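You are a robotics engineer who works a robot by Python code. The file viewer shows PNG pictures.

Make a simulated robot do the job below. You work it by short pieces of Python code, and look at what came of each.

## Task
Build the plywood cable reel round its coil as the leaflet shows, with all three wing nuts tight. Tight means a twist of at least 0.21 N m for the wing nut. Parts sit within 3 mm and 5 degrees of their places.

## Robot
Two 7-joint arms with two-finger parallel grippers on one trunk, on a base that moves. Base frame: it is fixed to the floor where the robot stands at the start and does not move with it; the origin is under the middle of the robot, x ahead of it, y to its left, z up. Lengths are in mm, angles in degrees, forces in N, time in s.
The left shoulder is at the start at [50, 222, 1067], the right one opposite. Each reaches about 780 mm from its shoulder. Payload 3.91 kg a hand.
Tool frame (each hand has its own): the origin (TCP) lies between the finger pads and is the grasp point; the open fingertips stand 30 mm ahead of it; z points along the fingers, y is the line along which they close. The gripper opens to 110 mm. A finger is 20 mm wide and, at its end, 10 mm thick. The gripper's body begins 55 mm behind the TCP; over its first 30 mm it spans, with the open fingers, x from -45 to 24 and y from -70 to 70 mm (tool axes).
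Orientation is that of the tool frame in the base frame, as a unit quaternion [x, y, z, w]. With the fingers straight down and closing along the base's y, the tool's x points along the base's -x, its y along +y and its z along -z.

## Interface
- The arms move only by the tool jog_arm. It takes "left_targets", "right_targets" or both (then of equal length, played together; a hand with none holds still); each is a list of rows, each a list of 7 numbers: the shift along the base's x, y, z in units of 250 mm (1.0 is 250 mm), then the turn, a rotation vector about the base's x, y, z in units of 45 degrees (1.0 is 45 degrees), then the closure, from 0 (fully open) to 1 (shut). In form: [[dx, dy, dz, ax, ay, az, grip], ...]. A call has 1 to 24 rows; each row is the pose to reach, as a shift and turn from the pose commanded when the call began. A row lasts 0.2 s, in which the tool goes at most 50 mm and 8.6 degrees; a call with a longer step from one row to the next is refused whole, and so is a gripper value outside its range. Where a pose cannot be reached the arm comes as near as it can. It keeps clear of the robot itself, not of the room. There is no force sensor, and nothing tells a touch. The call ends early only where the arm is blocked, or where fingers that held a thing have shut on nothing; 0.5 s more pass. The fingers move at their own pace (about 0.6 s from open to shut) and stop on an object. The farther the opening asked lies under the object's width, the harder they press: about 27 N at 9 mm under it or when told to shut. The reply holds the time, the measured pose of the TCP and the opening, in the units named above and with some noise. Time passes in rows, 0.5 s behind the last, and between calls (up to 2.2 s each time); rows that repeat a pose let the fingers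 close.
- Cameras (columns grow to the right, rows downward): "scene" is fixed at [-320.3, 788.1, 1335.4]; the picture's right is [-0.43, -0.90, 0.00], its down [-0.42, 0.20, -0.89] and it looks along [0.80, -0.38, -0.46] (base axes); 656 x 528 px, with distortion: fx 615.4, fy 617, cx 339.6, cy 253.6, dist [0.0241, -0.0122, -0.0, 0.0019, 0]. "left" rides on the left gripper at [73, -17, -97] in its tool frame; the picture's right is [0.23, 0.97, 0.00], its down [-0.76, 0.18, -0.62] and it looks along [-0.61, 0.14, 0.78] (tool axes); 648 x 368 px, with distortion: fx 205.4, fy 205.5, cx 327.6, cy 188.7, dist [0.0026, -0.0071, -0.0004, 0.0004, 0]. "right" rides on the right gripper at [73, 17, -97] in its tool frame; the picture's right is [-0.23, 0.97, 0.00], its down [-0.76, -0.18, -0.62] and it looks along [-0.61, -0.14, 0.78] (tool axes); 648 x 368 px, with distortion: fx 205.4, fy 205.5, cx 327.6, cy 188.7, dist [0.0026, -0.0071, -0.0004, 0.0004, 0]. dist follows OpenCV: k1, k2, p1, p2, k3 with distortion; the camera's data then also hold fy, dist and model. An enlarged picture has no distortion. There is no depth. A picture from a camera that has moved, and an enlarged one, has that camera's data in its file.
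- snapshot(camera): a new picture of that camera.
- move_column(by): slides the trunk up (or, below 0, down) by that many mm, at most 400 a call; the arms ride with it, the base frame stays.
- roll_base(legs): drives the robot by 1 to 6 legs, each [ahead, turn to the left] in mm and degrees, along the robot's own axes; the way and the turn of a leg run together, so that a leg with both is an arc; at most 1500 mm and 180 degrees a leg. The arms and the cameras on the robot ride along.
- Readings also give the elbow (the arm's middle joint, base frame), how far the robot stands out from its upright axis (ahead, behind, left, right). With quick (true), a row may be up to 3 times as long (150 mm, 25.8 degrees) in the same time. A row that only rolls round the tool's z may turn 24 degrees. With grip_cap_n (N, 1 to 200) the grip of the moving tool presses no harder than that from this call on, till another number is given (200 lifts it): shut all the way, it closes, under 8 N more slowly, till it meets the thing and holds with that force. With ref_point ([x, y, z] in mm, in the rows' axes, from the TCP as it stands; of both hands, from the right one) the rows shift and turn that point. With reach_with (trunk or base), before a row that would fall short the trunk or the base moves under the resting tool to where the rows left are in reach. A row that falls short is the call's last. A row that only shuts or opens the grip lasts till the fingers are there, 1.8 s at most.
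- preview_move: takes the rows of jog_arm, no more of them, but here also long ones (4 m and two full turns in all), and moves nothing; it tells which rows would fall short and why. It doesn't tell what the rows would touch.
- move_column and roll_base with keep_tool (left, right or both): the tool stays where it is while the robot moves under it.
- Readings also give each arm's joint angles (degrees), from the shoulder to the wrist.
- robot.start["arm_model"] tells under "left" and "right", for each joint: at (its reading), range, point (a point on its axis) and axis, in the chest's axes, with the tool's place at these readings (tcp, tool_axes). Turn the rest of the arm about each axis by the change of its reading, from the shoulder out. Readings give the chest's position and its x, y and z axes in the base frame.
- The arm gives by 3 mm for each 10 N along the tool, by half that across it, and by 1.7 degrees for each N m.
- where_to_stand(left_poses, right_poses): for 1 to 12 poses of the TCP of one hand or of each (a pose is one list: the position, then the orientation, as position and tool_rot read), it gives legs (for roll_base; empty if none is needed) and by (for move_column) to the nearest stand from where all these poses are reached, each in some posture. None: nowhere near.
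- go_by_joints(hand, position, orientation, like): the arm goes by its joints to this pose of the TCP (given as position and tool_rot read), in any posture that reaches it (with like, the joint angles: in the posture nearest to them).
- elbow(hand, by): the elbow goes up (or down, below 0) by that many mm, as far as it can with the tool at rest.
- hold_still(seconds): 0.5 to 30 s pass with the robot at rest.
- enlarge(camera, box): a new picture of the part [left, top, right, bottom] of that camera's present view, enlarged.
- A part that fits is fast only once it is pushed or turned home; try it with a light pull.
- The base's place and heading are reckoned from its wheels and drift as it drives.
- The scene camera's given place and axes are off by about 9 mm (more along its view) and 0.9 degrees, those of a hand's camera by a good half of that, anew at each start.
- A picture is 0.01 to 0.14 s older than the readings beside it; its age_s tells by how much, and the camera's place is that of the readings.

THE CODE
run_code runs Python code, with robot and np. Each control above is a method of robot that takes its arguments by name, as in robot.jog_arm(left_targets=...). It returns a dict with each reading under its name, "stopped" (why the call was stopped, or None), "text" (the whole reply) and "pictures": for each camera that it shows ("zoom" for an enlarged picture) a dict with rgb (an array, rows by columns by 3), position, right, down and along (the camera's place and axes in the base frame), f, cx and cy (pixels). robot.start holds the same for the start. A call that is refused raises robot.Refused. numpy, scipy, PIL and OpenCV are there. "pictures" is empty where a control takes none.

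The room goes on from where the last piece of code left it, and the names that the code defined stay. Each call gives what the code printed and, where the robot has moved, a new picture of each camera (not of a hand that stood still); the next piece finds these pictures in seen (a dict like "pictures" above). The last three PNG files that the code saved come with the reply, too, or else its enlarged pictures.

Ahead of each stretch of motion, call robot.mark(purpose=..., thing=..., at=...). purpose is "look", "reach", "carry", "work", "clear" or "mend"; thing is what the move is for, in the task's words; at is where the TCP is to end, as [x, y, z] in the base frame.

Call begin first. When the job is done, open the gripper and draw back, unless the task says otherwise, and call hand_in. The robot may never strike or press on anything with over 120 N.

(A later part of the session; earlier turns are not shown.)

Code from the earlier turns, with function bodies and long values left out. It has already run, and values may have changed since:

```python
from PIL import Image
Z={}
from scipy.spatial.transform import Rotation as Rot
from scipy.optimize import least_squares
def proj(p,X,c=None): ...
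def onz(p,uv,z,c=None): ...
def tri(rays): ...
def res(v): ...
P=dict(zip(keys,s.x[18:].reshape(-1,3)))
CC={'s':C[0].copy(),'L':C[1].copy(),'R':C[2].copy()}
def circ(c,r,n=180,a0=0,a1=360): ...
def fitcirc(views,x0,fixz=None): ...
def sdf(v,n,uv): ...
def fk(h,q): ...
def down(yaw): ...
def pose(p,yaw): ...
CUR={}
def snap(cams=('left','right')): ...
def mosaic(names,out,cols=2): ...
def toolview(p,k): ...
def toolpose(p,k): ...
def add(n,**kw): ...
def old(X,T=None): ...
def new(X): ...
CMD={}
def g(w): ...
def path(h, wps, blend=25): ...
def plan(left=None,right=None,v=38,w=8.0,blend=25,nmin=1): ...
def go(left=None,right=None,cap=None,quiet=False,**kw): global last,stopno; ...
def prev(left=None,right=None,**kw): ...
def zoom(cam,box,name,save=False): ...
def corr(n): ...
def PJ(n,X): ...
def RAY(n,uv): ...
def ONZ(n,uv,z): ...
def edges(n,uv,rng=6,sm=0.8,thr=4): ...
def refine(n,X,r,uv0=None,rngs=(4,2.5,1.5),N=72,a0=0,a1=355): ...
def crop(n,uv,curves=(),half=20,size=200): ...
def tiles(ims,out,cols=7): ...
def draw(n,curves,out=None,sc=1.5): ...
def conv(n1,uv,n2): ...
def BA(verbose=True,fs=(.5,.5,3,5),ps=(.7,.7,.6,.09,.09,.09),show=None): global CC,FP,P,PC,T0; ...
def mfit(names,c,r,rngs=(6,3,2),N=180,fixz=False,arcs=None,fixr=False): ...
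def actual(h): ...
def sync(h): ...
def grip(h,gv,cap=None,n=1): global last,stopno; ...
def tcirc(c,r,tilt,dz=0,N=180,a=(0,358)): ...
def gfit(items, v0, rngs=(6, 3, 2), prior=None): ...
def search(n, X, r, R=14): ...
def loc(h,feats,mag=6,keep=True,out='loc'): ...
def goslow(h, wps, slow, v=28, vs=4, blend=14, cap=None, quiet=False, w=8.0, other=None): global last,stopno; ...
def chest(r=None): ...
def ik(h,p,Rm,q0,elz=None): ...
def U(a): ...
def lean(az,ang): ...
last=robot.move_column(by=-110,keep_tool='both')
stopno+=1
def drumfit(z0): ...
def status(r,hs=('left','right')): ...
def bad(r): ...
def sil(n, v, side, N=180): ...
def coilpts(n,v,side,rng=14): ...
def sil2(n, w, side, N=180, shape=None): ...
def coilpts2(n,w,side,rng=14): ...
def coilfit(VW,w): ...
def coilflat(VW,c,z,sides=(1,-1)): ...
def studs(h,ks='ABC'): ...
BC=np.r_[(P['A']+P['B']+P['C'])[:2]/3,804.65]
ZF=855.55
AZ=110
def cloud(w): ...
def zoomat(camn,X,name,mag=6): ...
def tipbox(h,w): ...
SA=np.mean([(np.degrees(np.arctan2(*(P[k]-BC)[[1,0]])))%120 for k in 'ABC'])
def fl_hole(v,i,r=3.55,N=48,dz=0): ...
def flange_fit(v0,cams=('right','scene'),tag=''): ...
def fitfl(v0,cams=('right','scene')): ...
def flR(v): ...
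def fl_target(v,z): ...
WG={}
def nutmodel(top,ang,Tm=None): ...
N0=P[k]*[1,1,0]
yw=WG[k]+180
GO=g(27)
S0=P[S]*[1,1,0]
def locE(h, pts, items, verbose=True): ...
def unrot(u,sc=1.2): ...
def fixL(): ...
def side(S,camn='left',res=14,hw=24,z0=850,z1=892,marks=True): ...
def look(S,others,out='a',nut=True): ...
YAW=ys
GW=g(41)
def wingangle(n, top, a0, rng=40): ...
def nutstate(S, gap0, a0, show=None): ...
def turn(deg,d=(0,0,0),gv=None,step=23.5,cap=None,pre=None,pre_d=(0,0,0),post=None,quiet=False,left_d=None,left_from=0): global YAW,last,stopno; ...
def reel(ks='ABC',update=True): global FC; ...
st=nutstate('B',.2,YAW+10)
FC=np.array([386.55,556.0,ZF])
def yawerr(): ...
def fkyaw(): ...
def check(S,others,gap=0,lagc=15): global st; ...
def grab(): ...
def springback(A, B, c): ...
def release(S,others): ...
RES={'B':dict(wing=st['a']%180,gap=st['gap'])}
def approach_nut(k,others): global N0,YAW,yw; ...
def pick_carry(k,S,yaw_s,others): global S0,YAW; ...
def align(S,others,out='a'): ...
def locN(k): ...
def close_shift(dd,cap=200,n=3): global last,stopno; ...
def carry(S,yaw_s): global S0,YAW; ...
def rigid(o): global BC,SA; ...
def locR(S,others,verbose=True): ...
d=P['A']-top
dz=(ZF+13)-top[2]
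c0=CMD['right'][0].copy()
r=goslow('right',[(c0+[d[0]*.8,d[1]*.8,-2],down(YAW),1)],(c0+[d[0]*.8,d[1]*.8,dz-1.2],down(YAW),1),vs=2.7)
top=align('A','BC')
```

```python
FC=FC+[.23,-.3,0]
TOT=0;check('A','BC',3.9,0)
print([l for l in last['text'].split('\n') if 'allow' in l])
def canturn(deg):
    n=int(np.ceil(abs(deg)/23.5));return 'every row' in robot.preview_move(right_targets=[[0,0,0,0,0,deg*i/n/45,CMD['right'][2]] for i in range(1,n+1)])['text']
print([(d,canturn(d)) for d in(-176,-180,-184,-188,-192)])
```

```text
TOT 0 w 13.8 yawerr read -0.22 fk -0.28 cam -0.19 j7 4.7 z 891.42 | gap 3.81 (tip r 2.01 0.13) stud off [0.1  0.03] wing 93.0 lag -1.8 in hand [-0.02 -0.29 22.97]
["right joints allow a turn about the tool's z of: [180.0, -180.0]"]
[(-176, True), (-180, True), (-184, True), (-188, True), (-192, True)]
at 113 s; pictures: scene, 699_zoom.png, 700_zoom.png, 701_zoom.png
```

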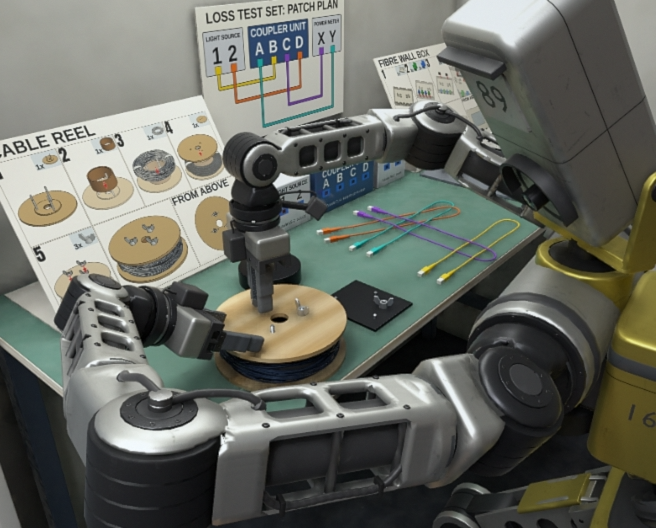

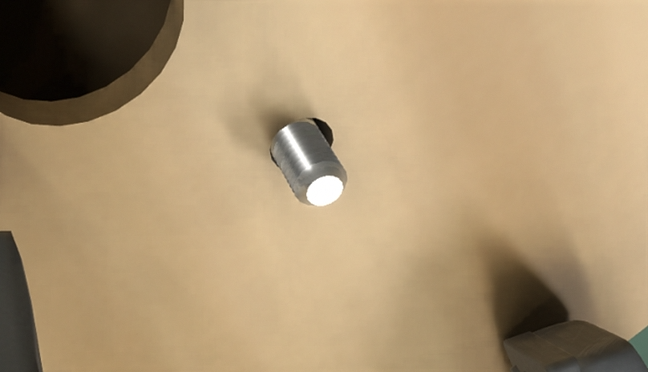

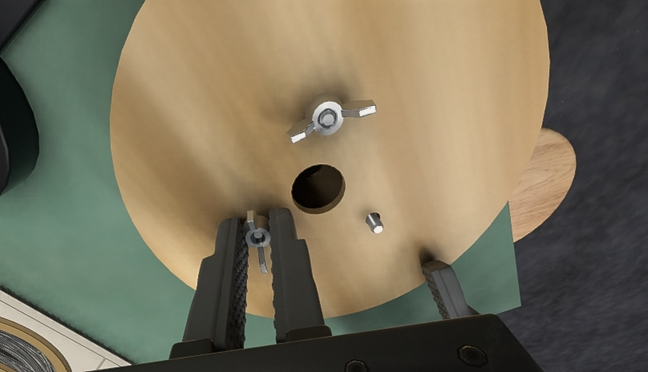

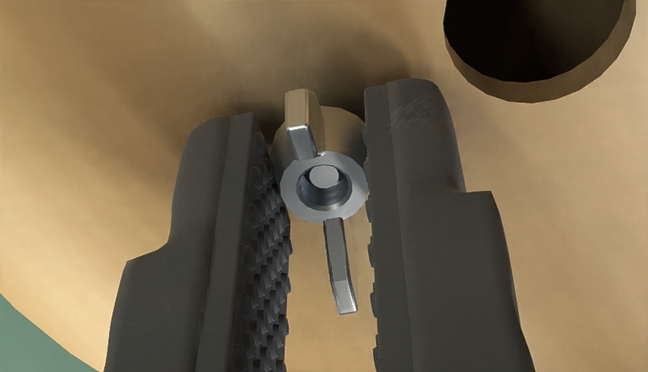

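```python
robot.mark(purpose='work',thing='wing nut',at=list(map(float,S0+[0,0,888])))
r=turn(-182,(0,0,-.6),pre=1,pre_d=(0,0,-1.1)) if False else turn(-182,(0,0,-1.7));TOT=182
check('A','BC',3.3,0);Image.fromarray(st['im']).save('a.png')
print([(d,canturn(d)) for d in(350,355,360)])
```

```text
right t 115.5 pos [416.2, 569.2, 890.5] err [-1.51 -1.27  0.45] rerr [-0.32 -0.01 -0.41] w 13.7 q [131.2, -14.2, -127.4, 64.3, 148.9, -75.9, 173.3] el [387.8, 289.5, 1135.8] chest 956.5
TOT 182 w 13.7 yawerr read -0.41 fk -0.34 cam -0.42 j7 173.3 z 891.01 | gap 3.28 (tip r 2.00 0.08) stud off [ 0.08 -0.18] wing 91.2 lag -1.3 in hand [-0.22 -0.38 23.17]
[(350, True), (355, True), (360, True)]
at 116 s; pictures: scene, right, a.png
```

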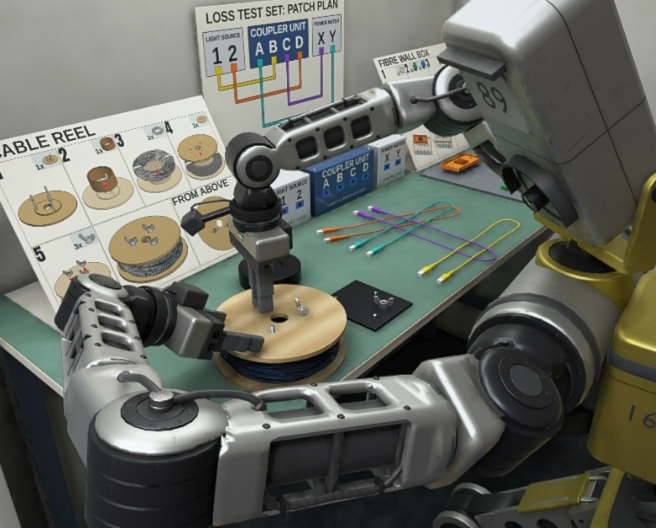

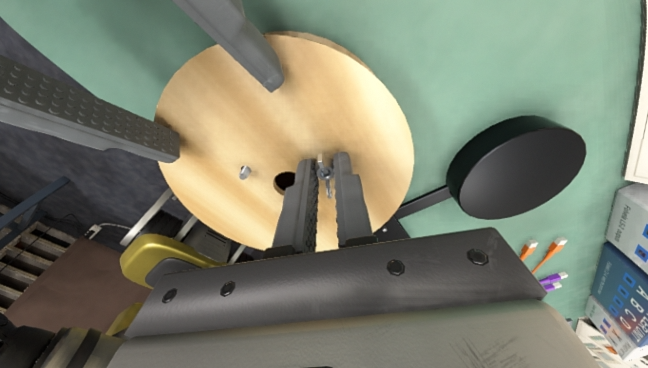

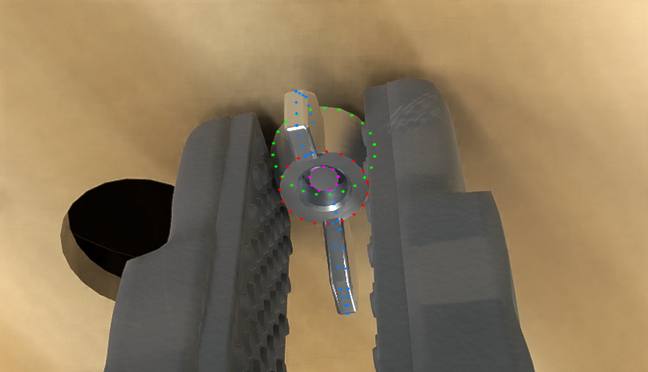

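```python
def stroke(S,others,deg,cap=200,thr=.8):
    # centre if needed, close, turn clockwise following the pitch
    global last,stopno,YAW,TOT
    p,Rm=actual('right');dd=(st['top']*[1,1,0]+[0,0,ZF+9+st['gap']]-(p+Rm.apply([0,-.3,23.6])))*.8
    rows=[]
    if np.linalg.norm(dd)>thr:rows.append([*map(float,dd/250),0,0,0,g(34)])
    else:dd=np.zeros(3)
    rows.append([*map(float,dd/250),0,0,0,1.0]);n=int(np.ceil(deg/23.7));dz=np.array([0,0,-deg/360])
    rows+=[[*map(float,(dd+dz*i/n)/250),0,0,float(-deg*i/n/45),1.0] for i in range(1,n+1)]
    g0,l0=st['gap'],st['lag']
    last=robot.jog_arm(right_targets=rows,grip_cap_n=cap);stopno+=1;YAW-=deg;TOT+=deg
    CMD['right']=[CMD['right'][0]+dd+dz,Rot.from_euler('z',-deg,degrees=True)*CMD['right'][1],1.0]
    if bad(last):status(last,('right',))
    print('dd',dd,end=' ');check(S,others,g0-deg/360,l0)
    return not bad(last) and abs(st['gap']-(g0-deg/360))<.35 and abs(st['lag']-l0)<6
def rewind(S,others,deg,dz=0):
    g0,l0=st['gap'],st['lag'];r=turn(deg,(0,0,dz),pre=GW,step=23.8,quiet=True);check(S,others,g0,(l0-deg+90)%180-90)
    return not bad(r) and abs(st['gap']-g0)<.35 and abs(st['lag'])<27
ok=rewind('A','BC',357,2.0)
for i in range(3):
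    ok=ok and stroke('A','BC',354) and rewind('A','BC',354)
print(ok,last['right_joint angles']);Image.fromarray(st['im']).save('a.png')
```

```text
TOT 182 w 40.7 yawerr read 0.16 fk 0.10 cam 0.11 j7 -168.0 z 891.57 | gap 3.27 (tip r 1.99 0.11) stud off [ 0.07 -0.07] wing 91.4 lag 1.3 in hand [-1.38 -1.   23.74]
dd [-0.56 -1.11 -0.11] TOT 536 w 13.8 yawerr read -0.09 fk -0.23 cam -0.26 j7 172.6 z 890.85 | gap 2.35 (tip r 2.00 0.04) stud off [ 0.11 -0.19] wing 97.6 lag 1.8 in hand [-0.82 -0.37 24.01]
TOT 536 w 40.7 yawerr read 0.16 fk -0.01 cam 0.05 j7 -167.6 z 890.92 | gap 2.36 (tip r 2.00 0.07) stud off [ 0.12 -0.04] wing 97.6 lag 7.5 in hand [-0.16 -0.58 24.02]
dd [0. 0. 0.] TOT 890 w 13.9 yawerr read -0.32 fk -0.20 cam -0.27 j7 172.8 z 889.28 | gap 1.38 (tip r 2.01 0.02) stud off [ 0.1 -0.2] wing 106.0 lag 10.3 in hand [-0.12 -0.28 23.35]
TOT 890 w 40.9 yawerr read 0.08 fk 0.12 cam 0.07 j7 -167.9 z 889.88 | gap 1.36 (tip r 2.02 0.02) stud off [ 0.11 -0.2 ] wing 106.0 lag 16.0 in hand [-0.22 -0.48 23.96]
dd [0. 0. 0.] TOT 1244 w 13.8 yawerr read 0.00 fk -0.02 cam -0.09 j7 172.8 z 888.61 | gap 0.39 (tip r 2.00 0.20) stud off [ 0.04 -0.3 ] wing 112.0 lag 16.0 in hand [ 0.03 -0.34 23.69]
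TOT 1244 w 40.7 yawerr read 0.08 fk 0.01 cam -0.09 j7 -167.6 z 887.71 | gap 0.40 (tip r 2.01 0.13) stud off [ 0.07 -0.21] wing 112.0 lag 22.1 in hand [-0.33 -0.61 22.77]
True [104.6, -5.9, -86.2, 65.0, 102.1, -98.2, -167.6]
at 144 s; pictures: scene, right, a.png
```

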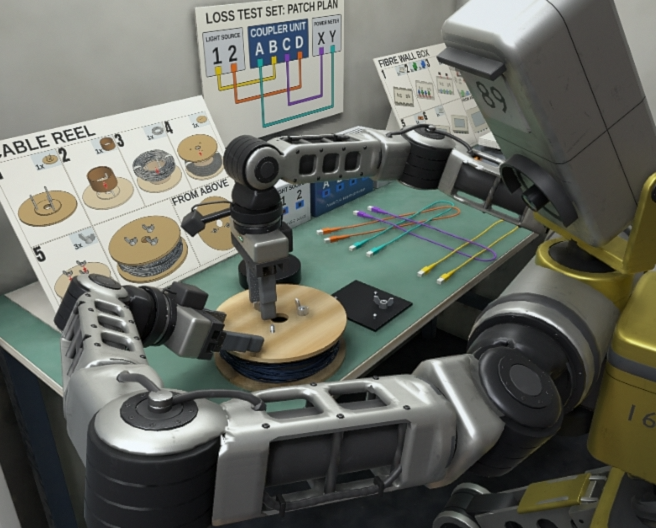

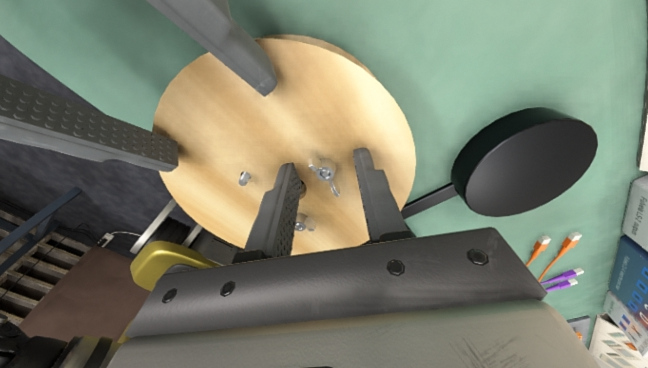

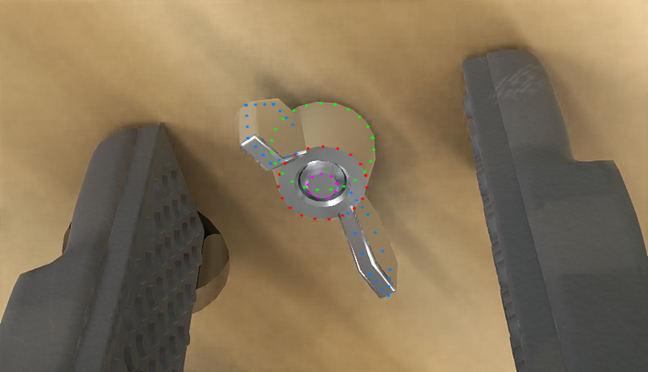

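```python
def tighten(S,others,first,steps):
    global TOT
    stroke(S,others,first,cap=14,thr=.6)
    for d in steps:
        if bad(last) or (yawerr()+fkyaw())/2>.47 or last['right_width']>15 or st['lag']>35:break
        turn(-d,quiet=True);TOT+=d;check(S,others,-.3,29)
    Image.fromarray(st['im']).save('a.png')
tighten('A','BC',245,(23,22))
```

```text
dd [-0.25 -0.26  0.68] TOT 1489 w 14.4 yawerr read 0.18 fk 0.09 cam 0.16 j7 71.8 z 888.34 | gap -0.26 (tip r 2.01 0.03) stud off [ 0.23 -0.13] wing 54.1 lag 29.0 in hand [-1.15 -0.24 24.06]
TOT 1512 w 14.6 yawerr read 0.29 fk 0.25 cam 0.28 j7 93.2 z 888.37 | gap -0.29 (tip r 2.01 0.03) stud off [ 0.14 -0.16] wing 32.0 lag 29.7 in hand [-1.17 -0.22 24.13]
TOT 1534 w 14.6 yawerr read 0.42 fk 0.54 cam 0.44 j7 114.2 z 888.37 | gap -0.32 (tip r 2.02 0.04) stud off [ 0.35 -0.11] wing 10.5 lag 30.1 in hand [-1.15 -0.23 24.12]
at 149 s; pictures: scene, right, a.png
```

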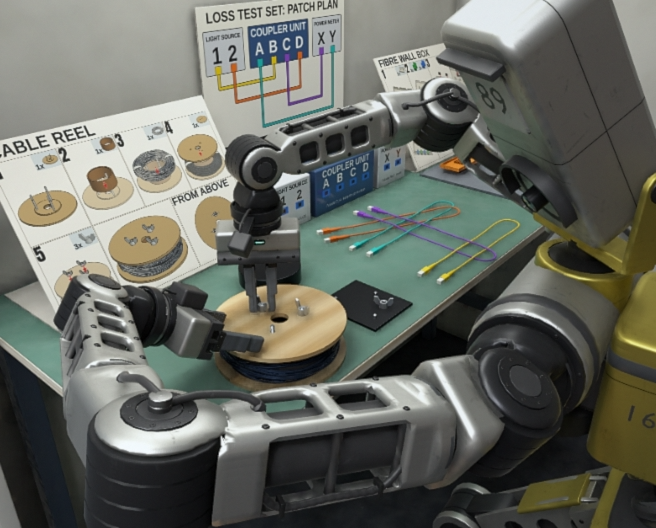

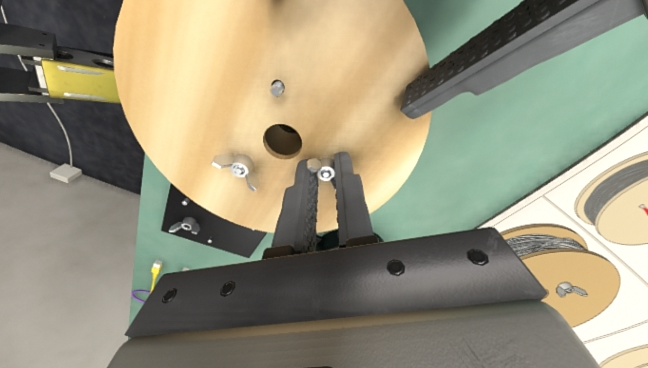

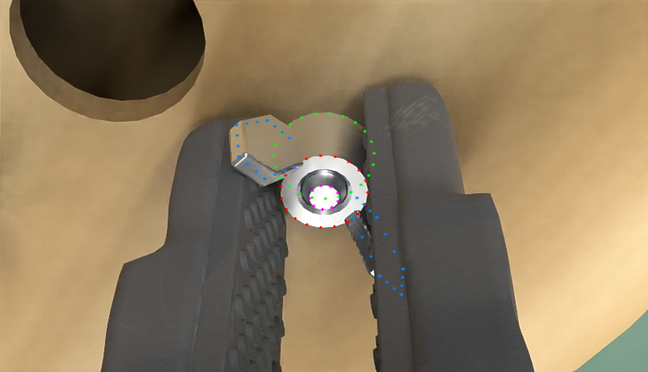

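```python
release('A','BC');RES['A']=dict(wing=st['a']%180,gap=st['gap'])
o=reel('ABC')
Image.fromarray(Z['s_t']['rgb']).save('a.png')
```

```text
right t 149.7 pos [416.6, 569.6, 890.2] err [-0.31  0.5   1.22] rerr [ 0.34 -0.06 -0.04] w 41.4 q [122.3, -8.5, -112.3, 65.4, 130.6, -81.8, 114.7] el [427.0, 281.2, 1106.8] chest 957.0
springback rot [ 0.1  -0.04 -0.57] n 128 med 0.41
TOT 1534 w 41.4 yawerr read -0.04 fk -0.07 cam -0.20 j7 114.7 z 889.98 | gap -0.34 (tip r 2.01 0.02) stud off [ 0.42 -0.15] wing 11.0 lag 31.2 in hand [-1.25 -0.01 25.73]
torque by camera 0.33 N m; by readings 0.31; nut went back 0.5 deg
 scene A [-0.03 -0.06] 1.94 0.13 True
 scene B [-0.07  0.05] 2.04 0.14 True
 scene C [0.18 0.23] 1.99 0.02 True
 flange [-0.12  0.25  0.  ] 0.5 hole [-0.3   0.25  0.  ] 0.22
at 150 s; pictures: scene, right, a.png
```

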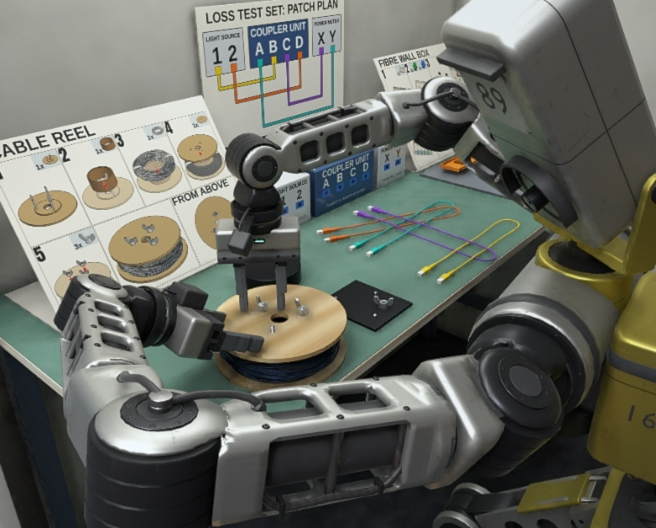

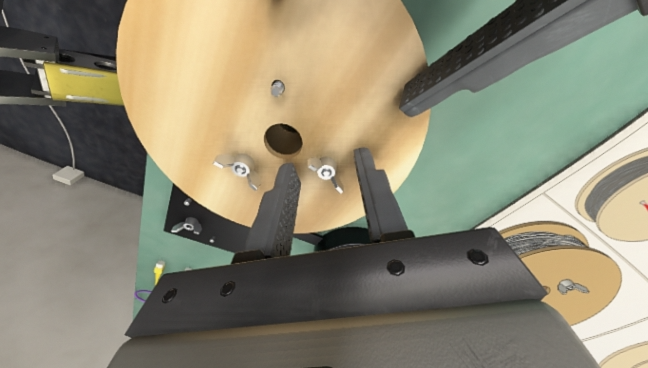

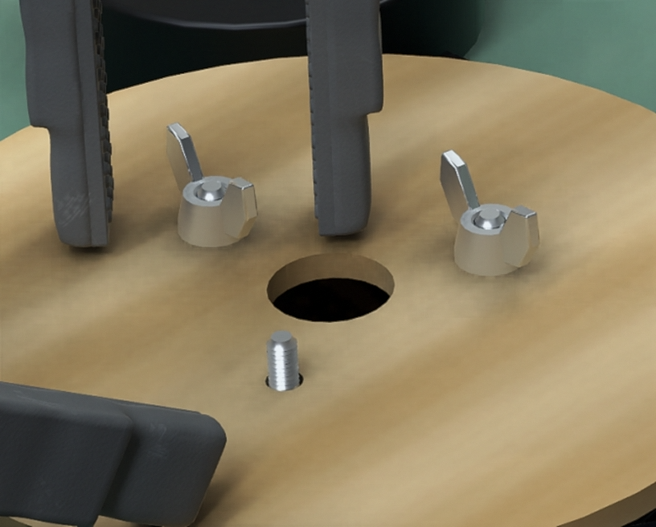

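```python
snap(('left','right','scene'))
pl=np.array(last['left_position']);Rl=Rot.from_quat(last['left_tool_rot']);print(pl,CMD['left'][0])
tips=pl+Rl.apply([[x,s*y,31] for s in(1,-1) for x in(10,-10) for y in(35.7,45.7)])
print(np.c_[np.linalg.norm((tips-P['C'])[:,:2],axis=1),np.linalg.norm((tips-FC)[:,:2],axis=1),tips[:,2]])
bx=pl+Rl.apply([[-45,y,z] for y in(-20,20) for z in(-55,-90)]+[[-24,y,z] for y in(-20,20) for z in(-55,-105)])
print(np.c_[np.linalg.norm((bx-P['C'])[:,:2],axis=1),bx[:,2]])
zoomat('scene',[370,610,930],'s_h',3);locR('A','BC',False);p,Rm=actual('right')
camsweep=[circ([p[0],p[1],p[2]+z],r_,60) for z,r_ in((70,95),(95,110))]
draw('s_h',[tips,bx]+camsweep,'a',1.5);
```

```text
[355.5 641.1 880.8] [354.97 642.3  878.85]
[[ 69.12  78.67 855.53]
 [ 77.29  83.75 855.5 ]
 [ 63.15  69.26 872.34]
 [ 72.01  74.98 872.32]
 [ 45.22  78.21 855.7 ]
 [ 49.76  83.19 855.72]
 [ 35.35  68.7  872.52]
 [ 40.99  74.31 872.54]]
[[ 84.62 948.46]
 [114.05 967.4 ]
 [ 93.33 948.36]
 [120.67 967.3 ]
 [ 95.99 930.8 ]
 [138.03 957.86]
 [103.73 930.7 ]
 [143.54 957.77]]
at 150 s; pictures: a.png
```

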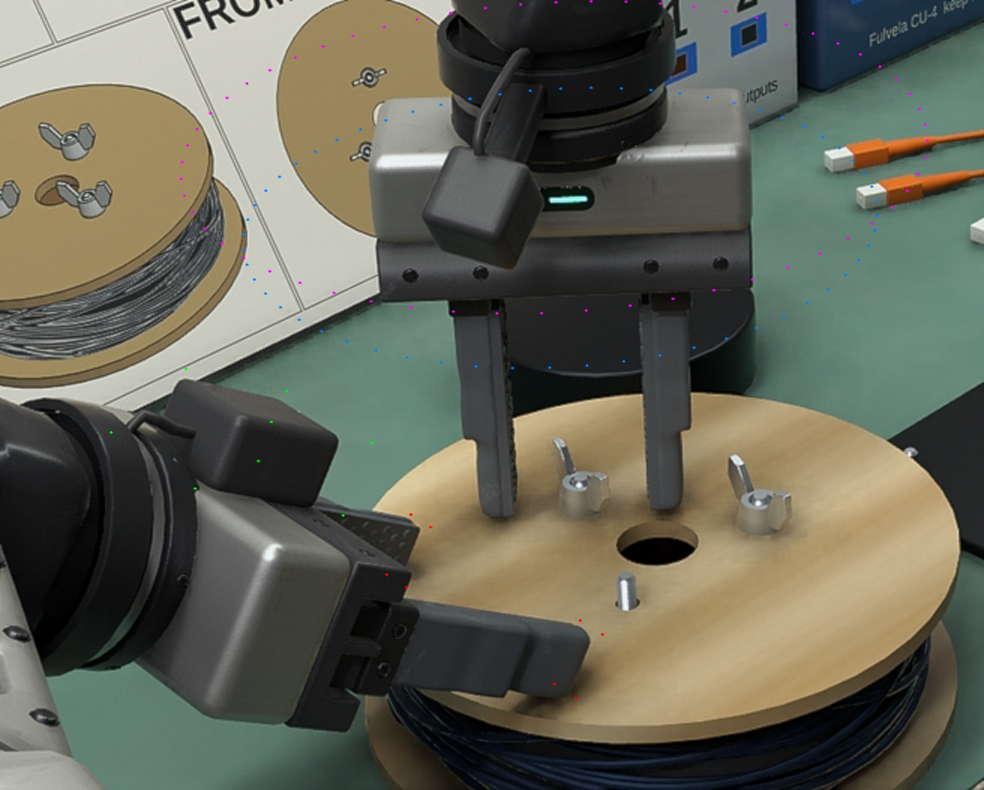

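```python
FC=FC+[.1,-.15,0]
k='n2';c0=CMD['right'][0].copy();N0=P[k]*[1,1,0];yw=WG[k]+1
WP=[(c0+[0,0,36],down(YAW),GW),(N0*.85+c0*[.15,.15,0]+[0,0,918],down(yw-12),GO),(N0+[0,0,860],down(yw),GO)]
out,end=plan(right=WP,blend=10,w=8.5,v=32);n=len(out['right_targets'])
ld=[[0,0,4],[0,0,7.5],5*U(AZ)+[0,0,8],10*U(AZ)+[0,0,7.5],10*U(AZ)+[0,0,4.5],10*U(AZ)+[0,0,2],10*U(AZ)+[0,0,-.3]]
ld=[np.array(x,float) for x in ld];ld+=[ld[-1]]*(n-len(ld))
out['left_targets']=[[*map(float,x/250),0,0,0,CMD['left'][2]] for x in ld]
t=robot.preview_move(**out)['text'];print(n,t);assert 'every row' in t
robot.mark(purpose='reach',thing='wing nut',at=list(map(float,N0+[0,0,837])))
last=robot.jog_arm(**out,grip_cap_n=200);stopno+=1;CMD.update(end);CMD['left'][0]=CMD['left'][0]+ld[-1];YAW=yw;status(last)
p,Rm=locN('n2');nn=f'R{stopno}n';a=wingangle(nn,P[k],yw,15);print('wing',a);draw(nn,nutmodel(P[k],a),'a',1.2)
o=reel('ABC',False)
```

```text
11 every row is in reach
left t 152.4 pos [352.1, 653.4, 880.7] err [0.55 1.7  2.15] rerr [-0.18 -0.01  0.2 ] w 71.4 q [-62.8, 118.1, 59.0, 95.1, 159.7, -70.1, -86.1] el [12.7, 776.5, 1018.0] chest 956.9
right t 152.4 pos [420.2, 366.6, 860.5] err [ 0.4  -0.53  0.5 ] rerr [ 0.31 -0.11  0.01] w 27.3 q [122.8, 31.9, -105.8, 118.6, 115.6, -79.3, 59.5] el [504.0, 91.2, 1095.3] chest 956.9
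locE right [ 0.49  0.46 -2.29  0.08 -0.13 -0.01] res [0.6 0.1] actual [419.75 366.27 861.48] -cmd [-0.04 -0.86  1.48] [ 0.22  0.07 -0.14]
wing 50.9235957604322
 scene A [-0.09 -0.02] 1.91 0.17 True
 scene B [ 0.17 -0.01] 2.16 0.27 False
 scene C [0.16 0.21] 1.98 0.02 True
 flange [-0.2   0.18  0.  ] 0.49 hole [-0.3   0.15  0.  ] 0.01
at 152 s; pictures: scene, right, left, a.png
```

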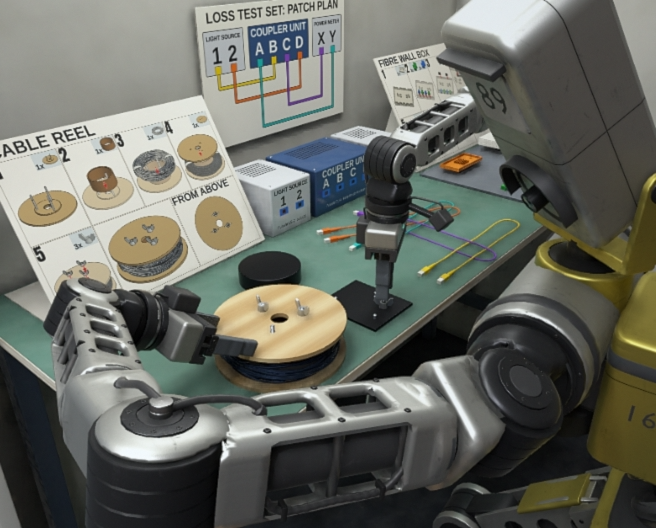

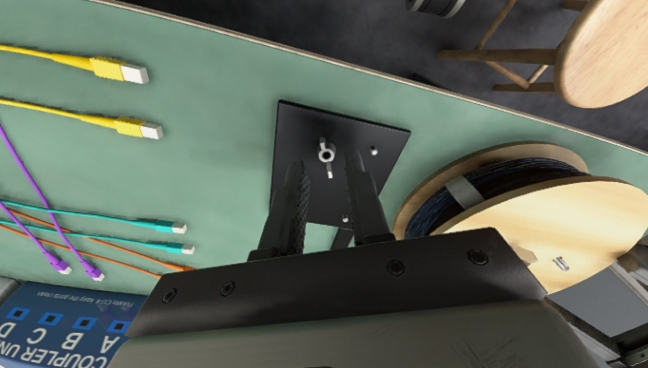

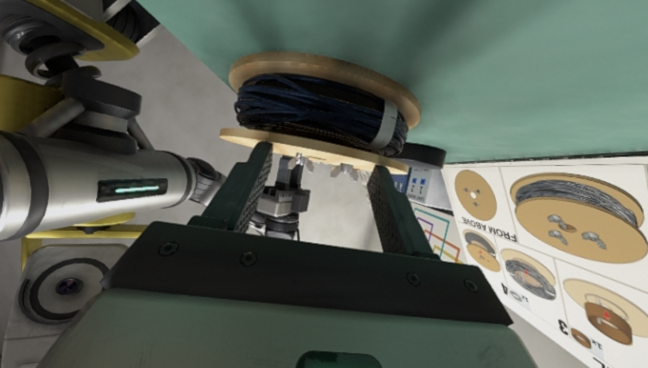

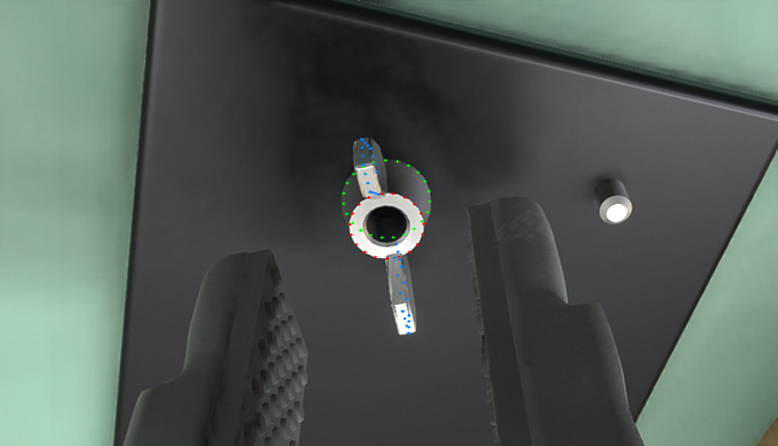

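```python
sync('right')
goslow('right',[(N0+[0,0,848],down(yw),GO)],(N0+[0,-.2,837.7],down(yw),GO),vs=5.5)
p,Rm=locN('n2');dd=(N0+[0,0,837.2]-p)*.7
if np.linalg.norm(dd)>.6:r=close_shift(dd,n=2)
else:r=grip('right',1,cap=200)
assert 12<r['right_width']<15
carry('C',97)
top=align('C','AB')
```

```text
sync right [419.75 366.27 861.48] [-0.04 -0.86  1.48] [ 0.22  0.07 -0.14]
right t 153.4 pos [419.7, 367.2, 835.8] err [-0.1   0.27 -1.9 ] rerr [ 0.15 -0.05  0.01] w 27.3 q [120.9, 30.9, -108.7, 120.0, 112.3, -75.7, 61.0] el [508.5, 99.6, 1089.1] chest 957.9
locE right [ 0.83 -0.35 -1.76  0.1   0.02 -0.09] res [0.8 0.5] actual [418.86 367.55 836.63] -cmd [-0.94  0.63 -1.07] [ 0.22  0.1  -0.13]
right t 154.1 pos [420.2, 366.6, 835.9] err [-0.25 -0.03 -2.2 ] rerr [ 0.31 -0.11  0.01] w 13.9 q [121.0, 31.1, -108.8, 120.0, 112.2, -75.8, 60.9] el [507.6, 100.3, 1086.8] chest 957.9
every row is in reach
right t 157.0 pos [359.7, 577.6, 901.8] err [ 0.61  2.   -2.2 ] rerr [-0.   -0.   -0.03] w 13.9 q [115.8, -10.7, -95.5, 67.4, 117.3, -90.7, 10.2] el [430.0, 297.9, 1080.0] chest 957.2
locR [-0.26  0.14 -2.34 -0.   -0.02 -0.02  0.12 -0.16] res [-0.1 -0.1] actual [359.41 576.47 902.78] -cmd [ 0.32  0.87 -1.22] [-0.12 -0.09  0.02]
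nut [ 0.76  1.48 14.01] [ 5.99  0.2  59.  ] in hand [-0.61 -0.48 23.3 ]
at 157 s; pictures: scene, right, a.png, b.png
```

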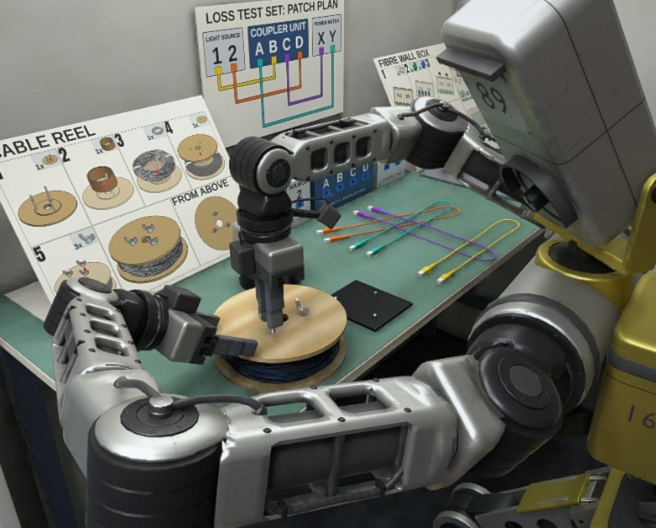

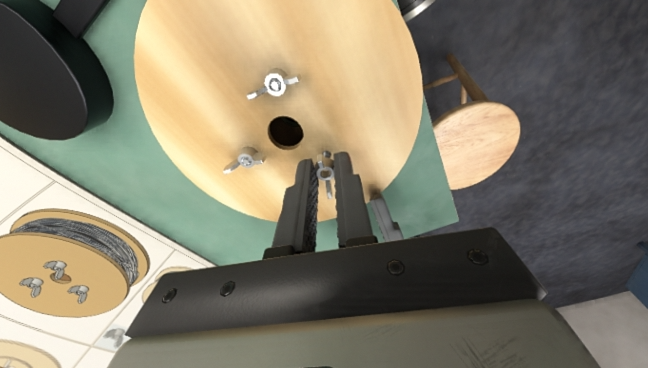

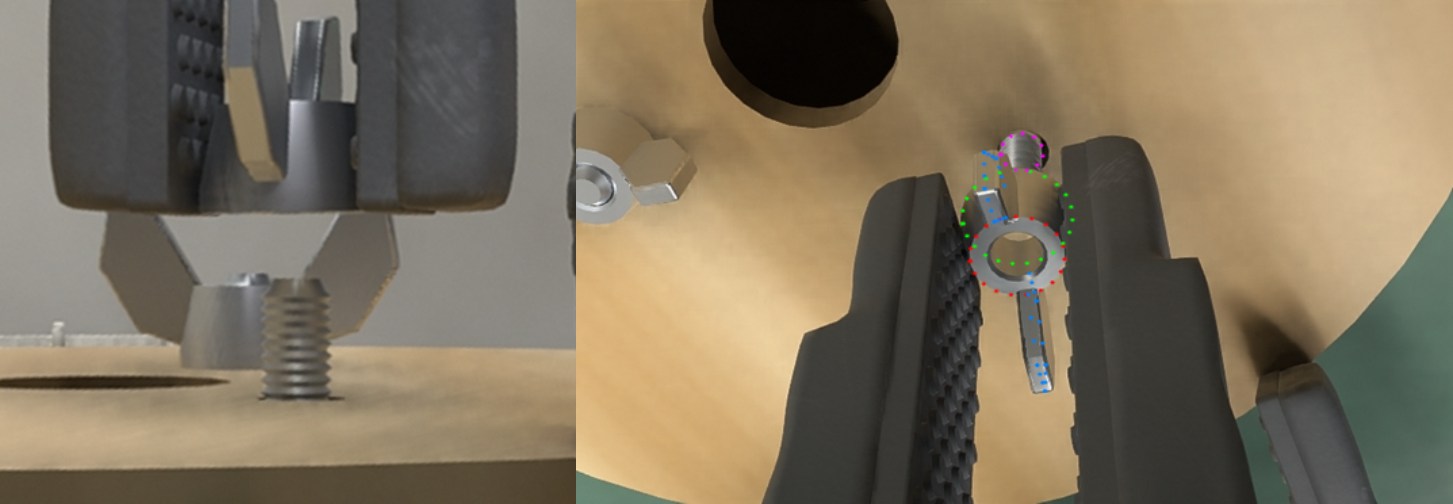

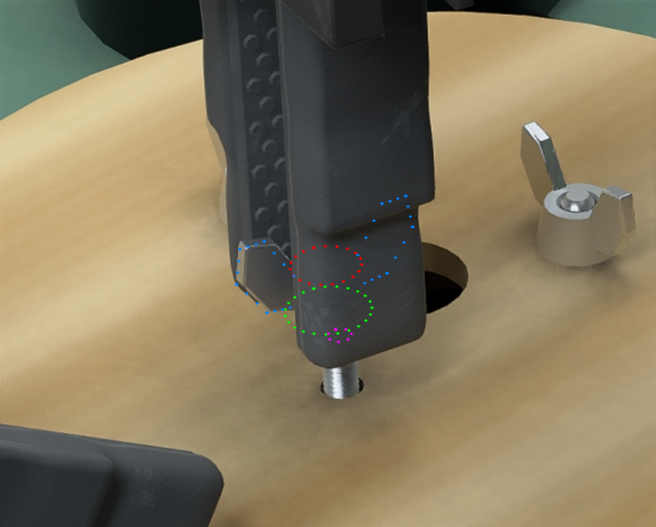

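```python
p,Rm=actual('right');n=f'R{stopno}n';t0=p+Rm.apply([0,0,22.4]);top=refine(n,t0,6,search(n,t0,6,16))[1]
d=P['C']-top;dz=(ZF+12.85)-top[2];print(d,dz)
c0=CMD['right'][0].copy()
r=goslow('right',[(c0+[d[0]*.8,d[1]*.8,-2],down(YAW),1)],(c0+[d[0]*.8,d[1]*.8,dz-.9],down(YAW),1),vs=2.7)
top=align('C','AB');TOT=0;check('C','AB',3.85,0)
print([l for l in last['text'].split('\n') if 'allow' in l],[(d,canturn(d)) for d in(-176,-180)])
```

```text
[ -0.68  -0.86 -14.91] -11.983726443956584
right t 158.4 pos [358.8, 575.1, 890.4] err [ 0.25  0.19 -0.72] rerr [ 0.09 -0.08 -0.11] w 13.9 q [114.7, -10.3, -96.1, 69.1, 116.3, -89.3, 11.2] el [429.0, 298.9, 1075.3] chest 957.2
locR [ 0.57 -0.82 -2.27  0.02  0.02 -0.09  0.04 -0.21] res [ 2.4 -0.  -0.2 -0.1] actual [358.89 575.57 891.22] -cmd [0.34 0.66 0.1 ] [-0.04 -0.09 -0.04]
nut [0.19 0.53 2.45] [ 6.    0.24 62.  ] in hand [-0.52 -0.42 23.3 ]
TOT 0 w 13.9 yawerr read -0.11 fk -0.11 cam -0.05 j7 11.2 z 891.22 | gap 3.77 (tip r 2.01 0.14) stud off [0.15 0.27] wing 95.5 lag -1.5 in hand [-0.22 -0.33 22.82]
["right joints allow a turn about the tool's z of: [170.0, -180.0]"] [(-176, True), (-180, True)]
at 158 s; pictures: scene, right, a.png, b.png
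```

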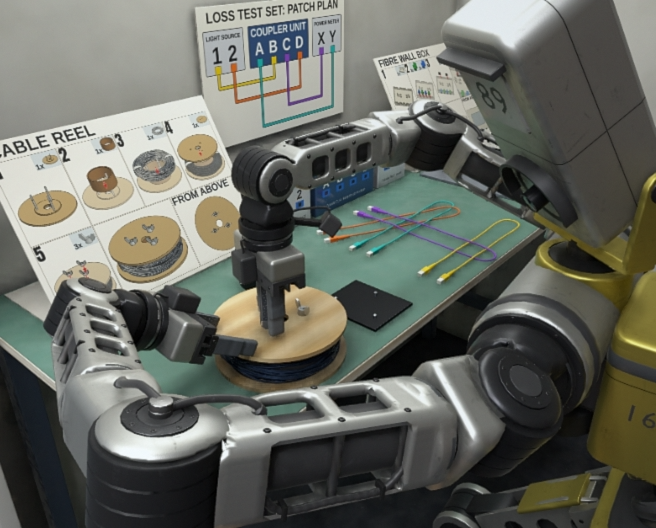

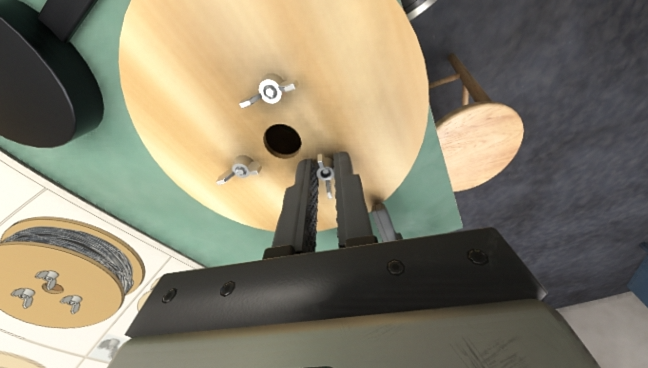

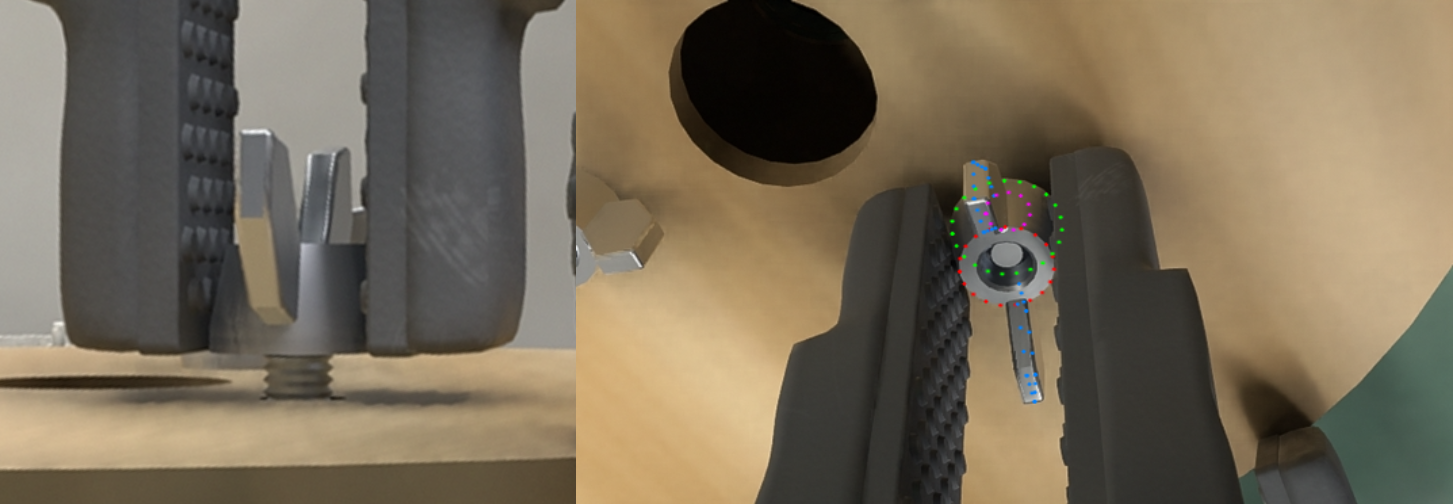

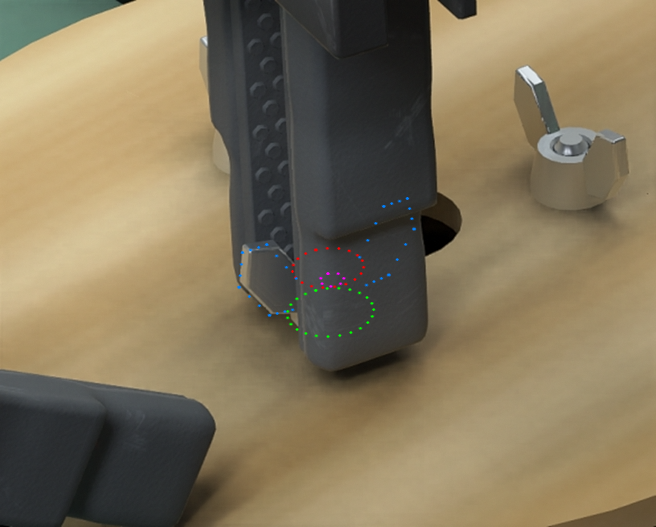

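```python
robot.mark(purpose='work',thing='wing nut',at=list(map(float,S0+[0,0,888])))
r=turn(-170,(0,0,-1.4));TOT=170
check('C','AB',3.3,0);print([(d,canturn(d)) for d in(352,)])
snap(('scene',));zoomat('scene',[350,620,930],'s_h',3);draw('s_h',[],'a',1.2);
```

```text
right t 160.5 pos [360.1, 576.1, 890.3] err [1.55 1.19 0.58] rerr [-0.07 -0.09  0.09] w 13.9 q [129.9, -14.6, -116.2, 69.3, 140.5, -76.6, 171.0] el [384.9, 294.3, 1134.1] chest 957.1
TOT 170 w 13.9 yawerr read 0.09 fk 0.16 cam 0.07 j7 171.0 z 890.41 | gap 3.32 (tip r 2.02 0.06) stud off [-0.04  0.38] wing 106.2 lag -0.8 in hand [-0.08 -0.28 22.56]
[(352, True)]
at 160 s; pictures: scene, right, a.png
```

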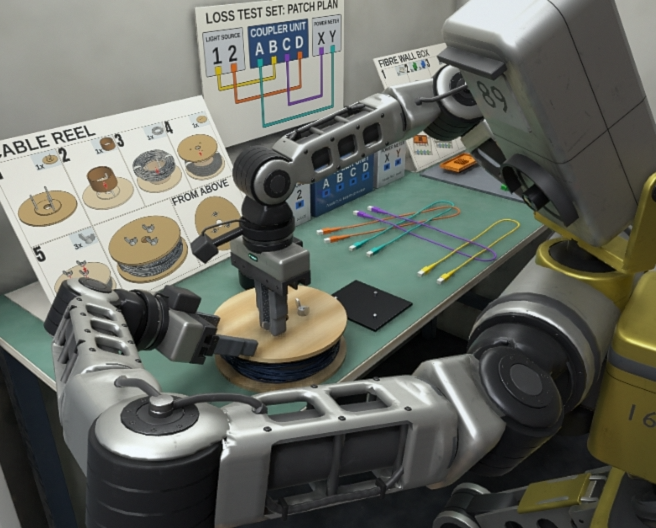

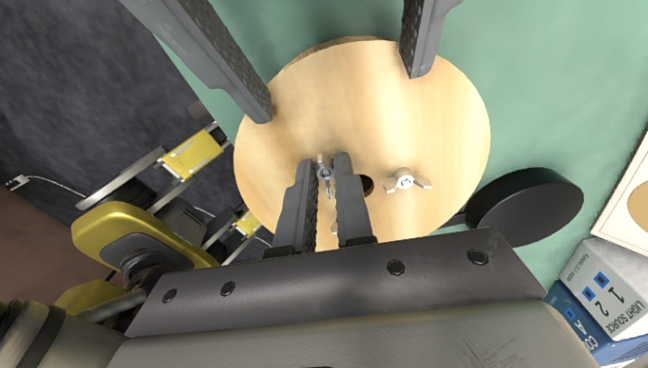

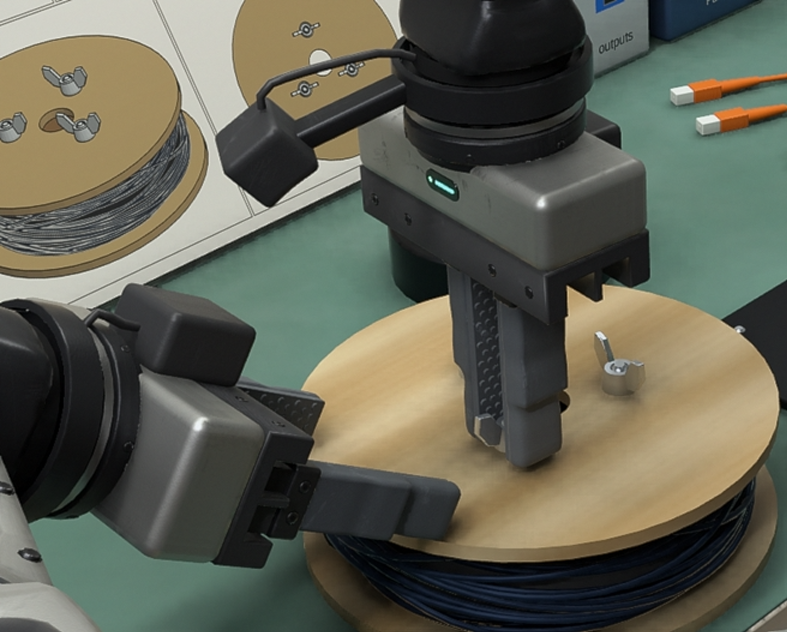

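```python
ok=rewind('C','AB',352,2.2)
for i in range(3):
    ok=ok and stroke('C','AB',354) and rewind('C','AB',354)
print(ok,last['right_joint angles']);Image.fromarray(st['im']).save('a.png')
```

```text
TOT 170 w 40.7 yawerr read -0.08 fk 0.00 cam 0.09 j7 -167.5 z 889.99 | gap 3.30 (tip r 2.00 0.19) stud off [-0.01  0.13] wing 105.9 lag 6.8 in hand [-1.36 -0.91 22.12]
dd [-0.32 -1.14  1.17] TOT 524 w 13.5 yawerr read -0.30 fk -0.25 cam -0.23 j7 173.0 z 890.24 | gap 2.38 (tip r 2.00 0.02) stud off [-0.06  0.2 ] wing 113.8 lag 9.1 in hand [-1.06 -0.35 23.37]
TOT 524 w 40.3 yawerr read -0.08 fk 0.01 cam 0.15 j7 -167.2 z 889.41 | gap 2.37 (tip r 2.01 0.03) stud off [0.01 0.16] wing 113.8 lag 14.7 in hand [ 0.4  -0.19 22.48]
dd [0.03 0.33 0.88] TOT 878 w 13.4 yawerr read -0.21 fk -0.41 cam -0.33 j7 172.6 z 889.79 | gap 1.40 (tip r 2.01 0.02) stud off [-0.07  0.35] wing 119.9 lag 15.2 in hand [-0.33 -0.32 23.85]
TOT 878 w 40.5 yawerr read 0.33 fk 0.29 cam 0.28 j7 -167.3 z 890.13 | gap 1.40 (tip r 2.02 0.05) stud off [0.15 0.25] wing 120.0 lag 20.7 in hand [-0.36  0.6  24.18]
dd [ 0.76 -0.17 -0.46] TOT 1232 w 13.6 yawerr read -0.05 fk -0.26 cam -0.25 j7 172.9 z 888.24 | gap 0.38 (tip r 2.01 0.21) stud off [-0.02  0.32] wing 125.5 lag 20.7 in hand [ 0.16 -0.35 23.28]
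TOT 1232 w 40.6 yawerr read -0.08 fk -0.01 cam -0.11 j7 -167.1 z 888.86 | gap 0.42 (tip r 2.00 0.16) stud off [0.22 0.23] wing 125.7 lag 26.8 in hand [-0.53 -0.56 23.93]
True [103.2, -10.2, -81.7, 69.7, 100.1, -99.9, -167.1]
at 189 s; pictures: scene, right, a.png
```

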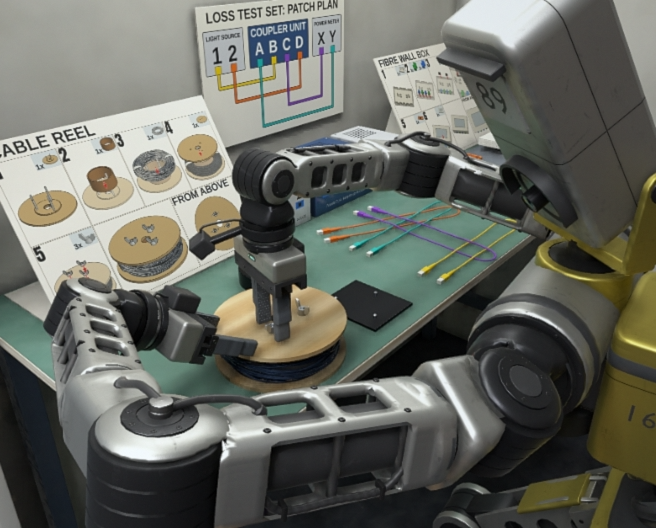

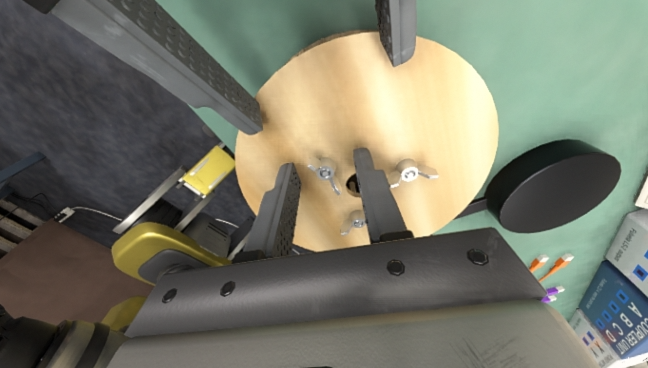

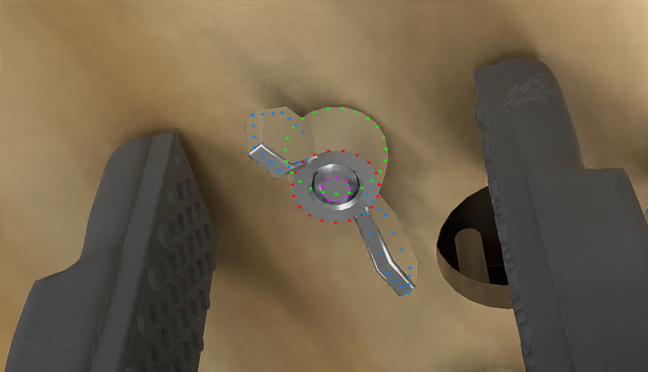

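```python
tighten('C','AB',275,(23,))
```

```text
dd [0. 0. 0.] TOT 1507 w 14.3 yawerr read 0.13 fk 0.10 cam 0.16 j7 100.7 z 888.16 | gap -0.28 (tip r 2.01 0.02) stud off [0.51 0.11] wing 33.8 lag 29.7 in hand [-0.31 -0.39 23.95]
TOT 1530 w 14.3 yawerr read 0.24 fk 0.18 cam 0.13 j7 122.2 z 888.38 | gap -0.36 (tip r 2.03 0.01) stud off [0.76 0.02] wing 11.2 lag 30.1 in hand [-0.45 -0.44 24.12]
at 194 s; pictures: scene, right, a.png
```

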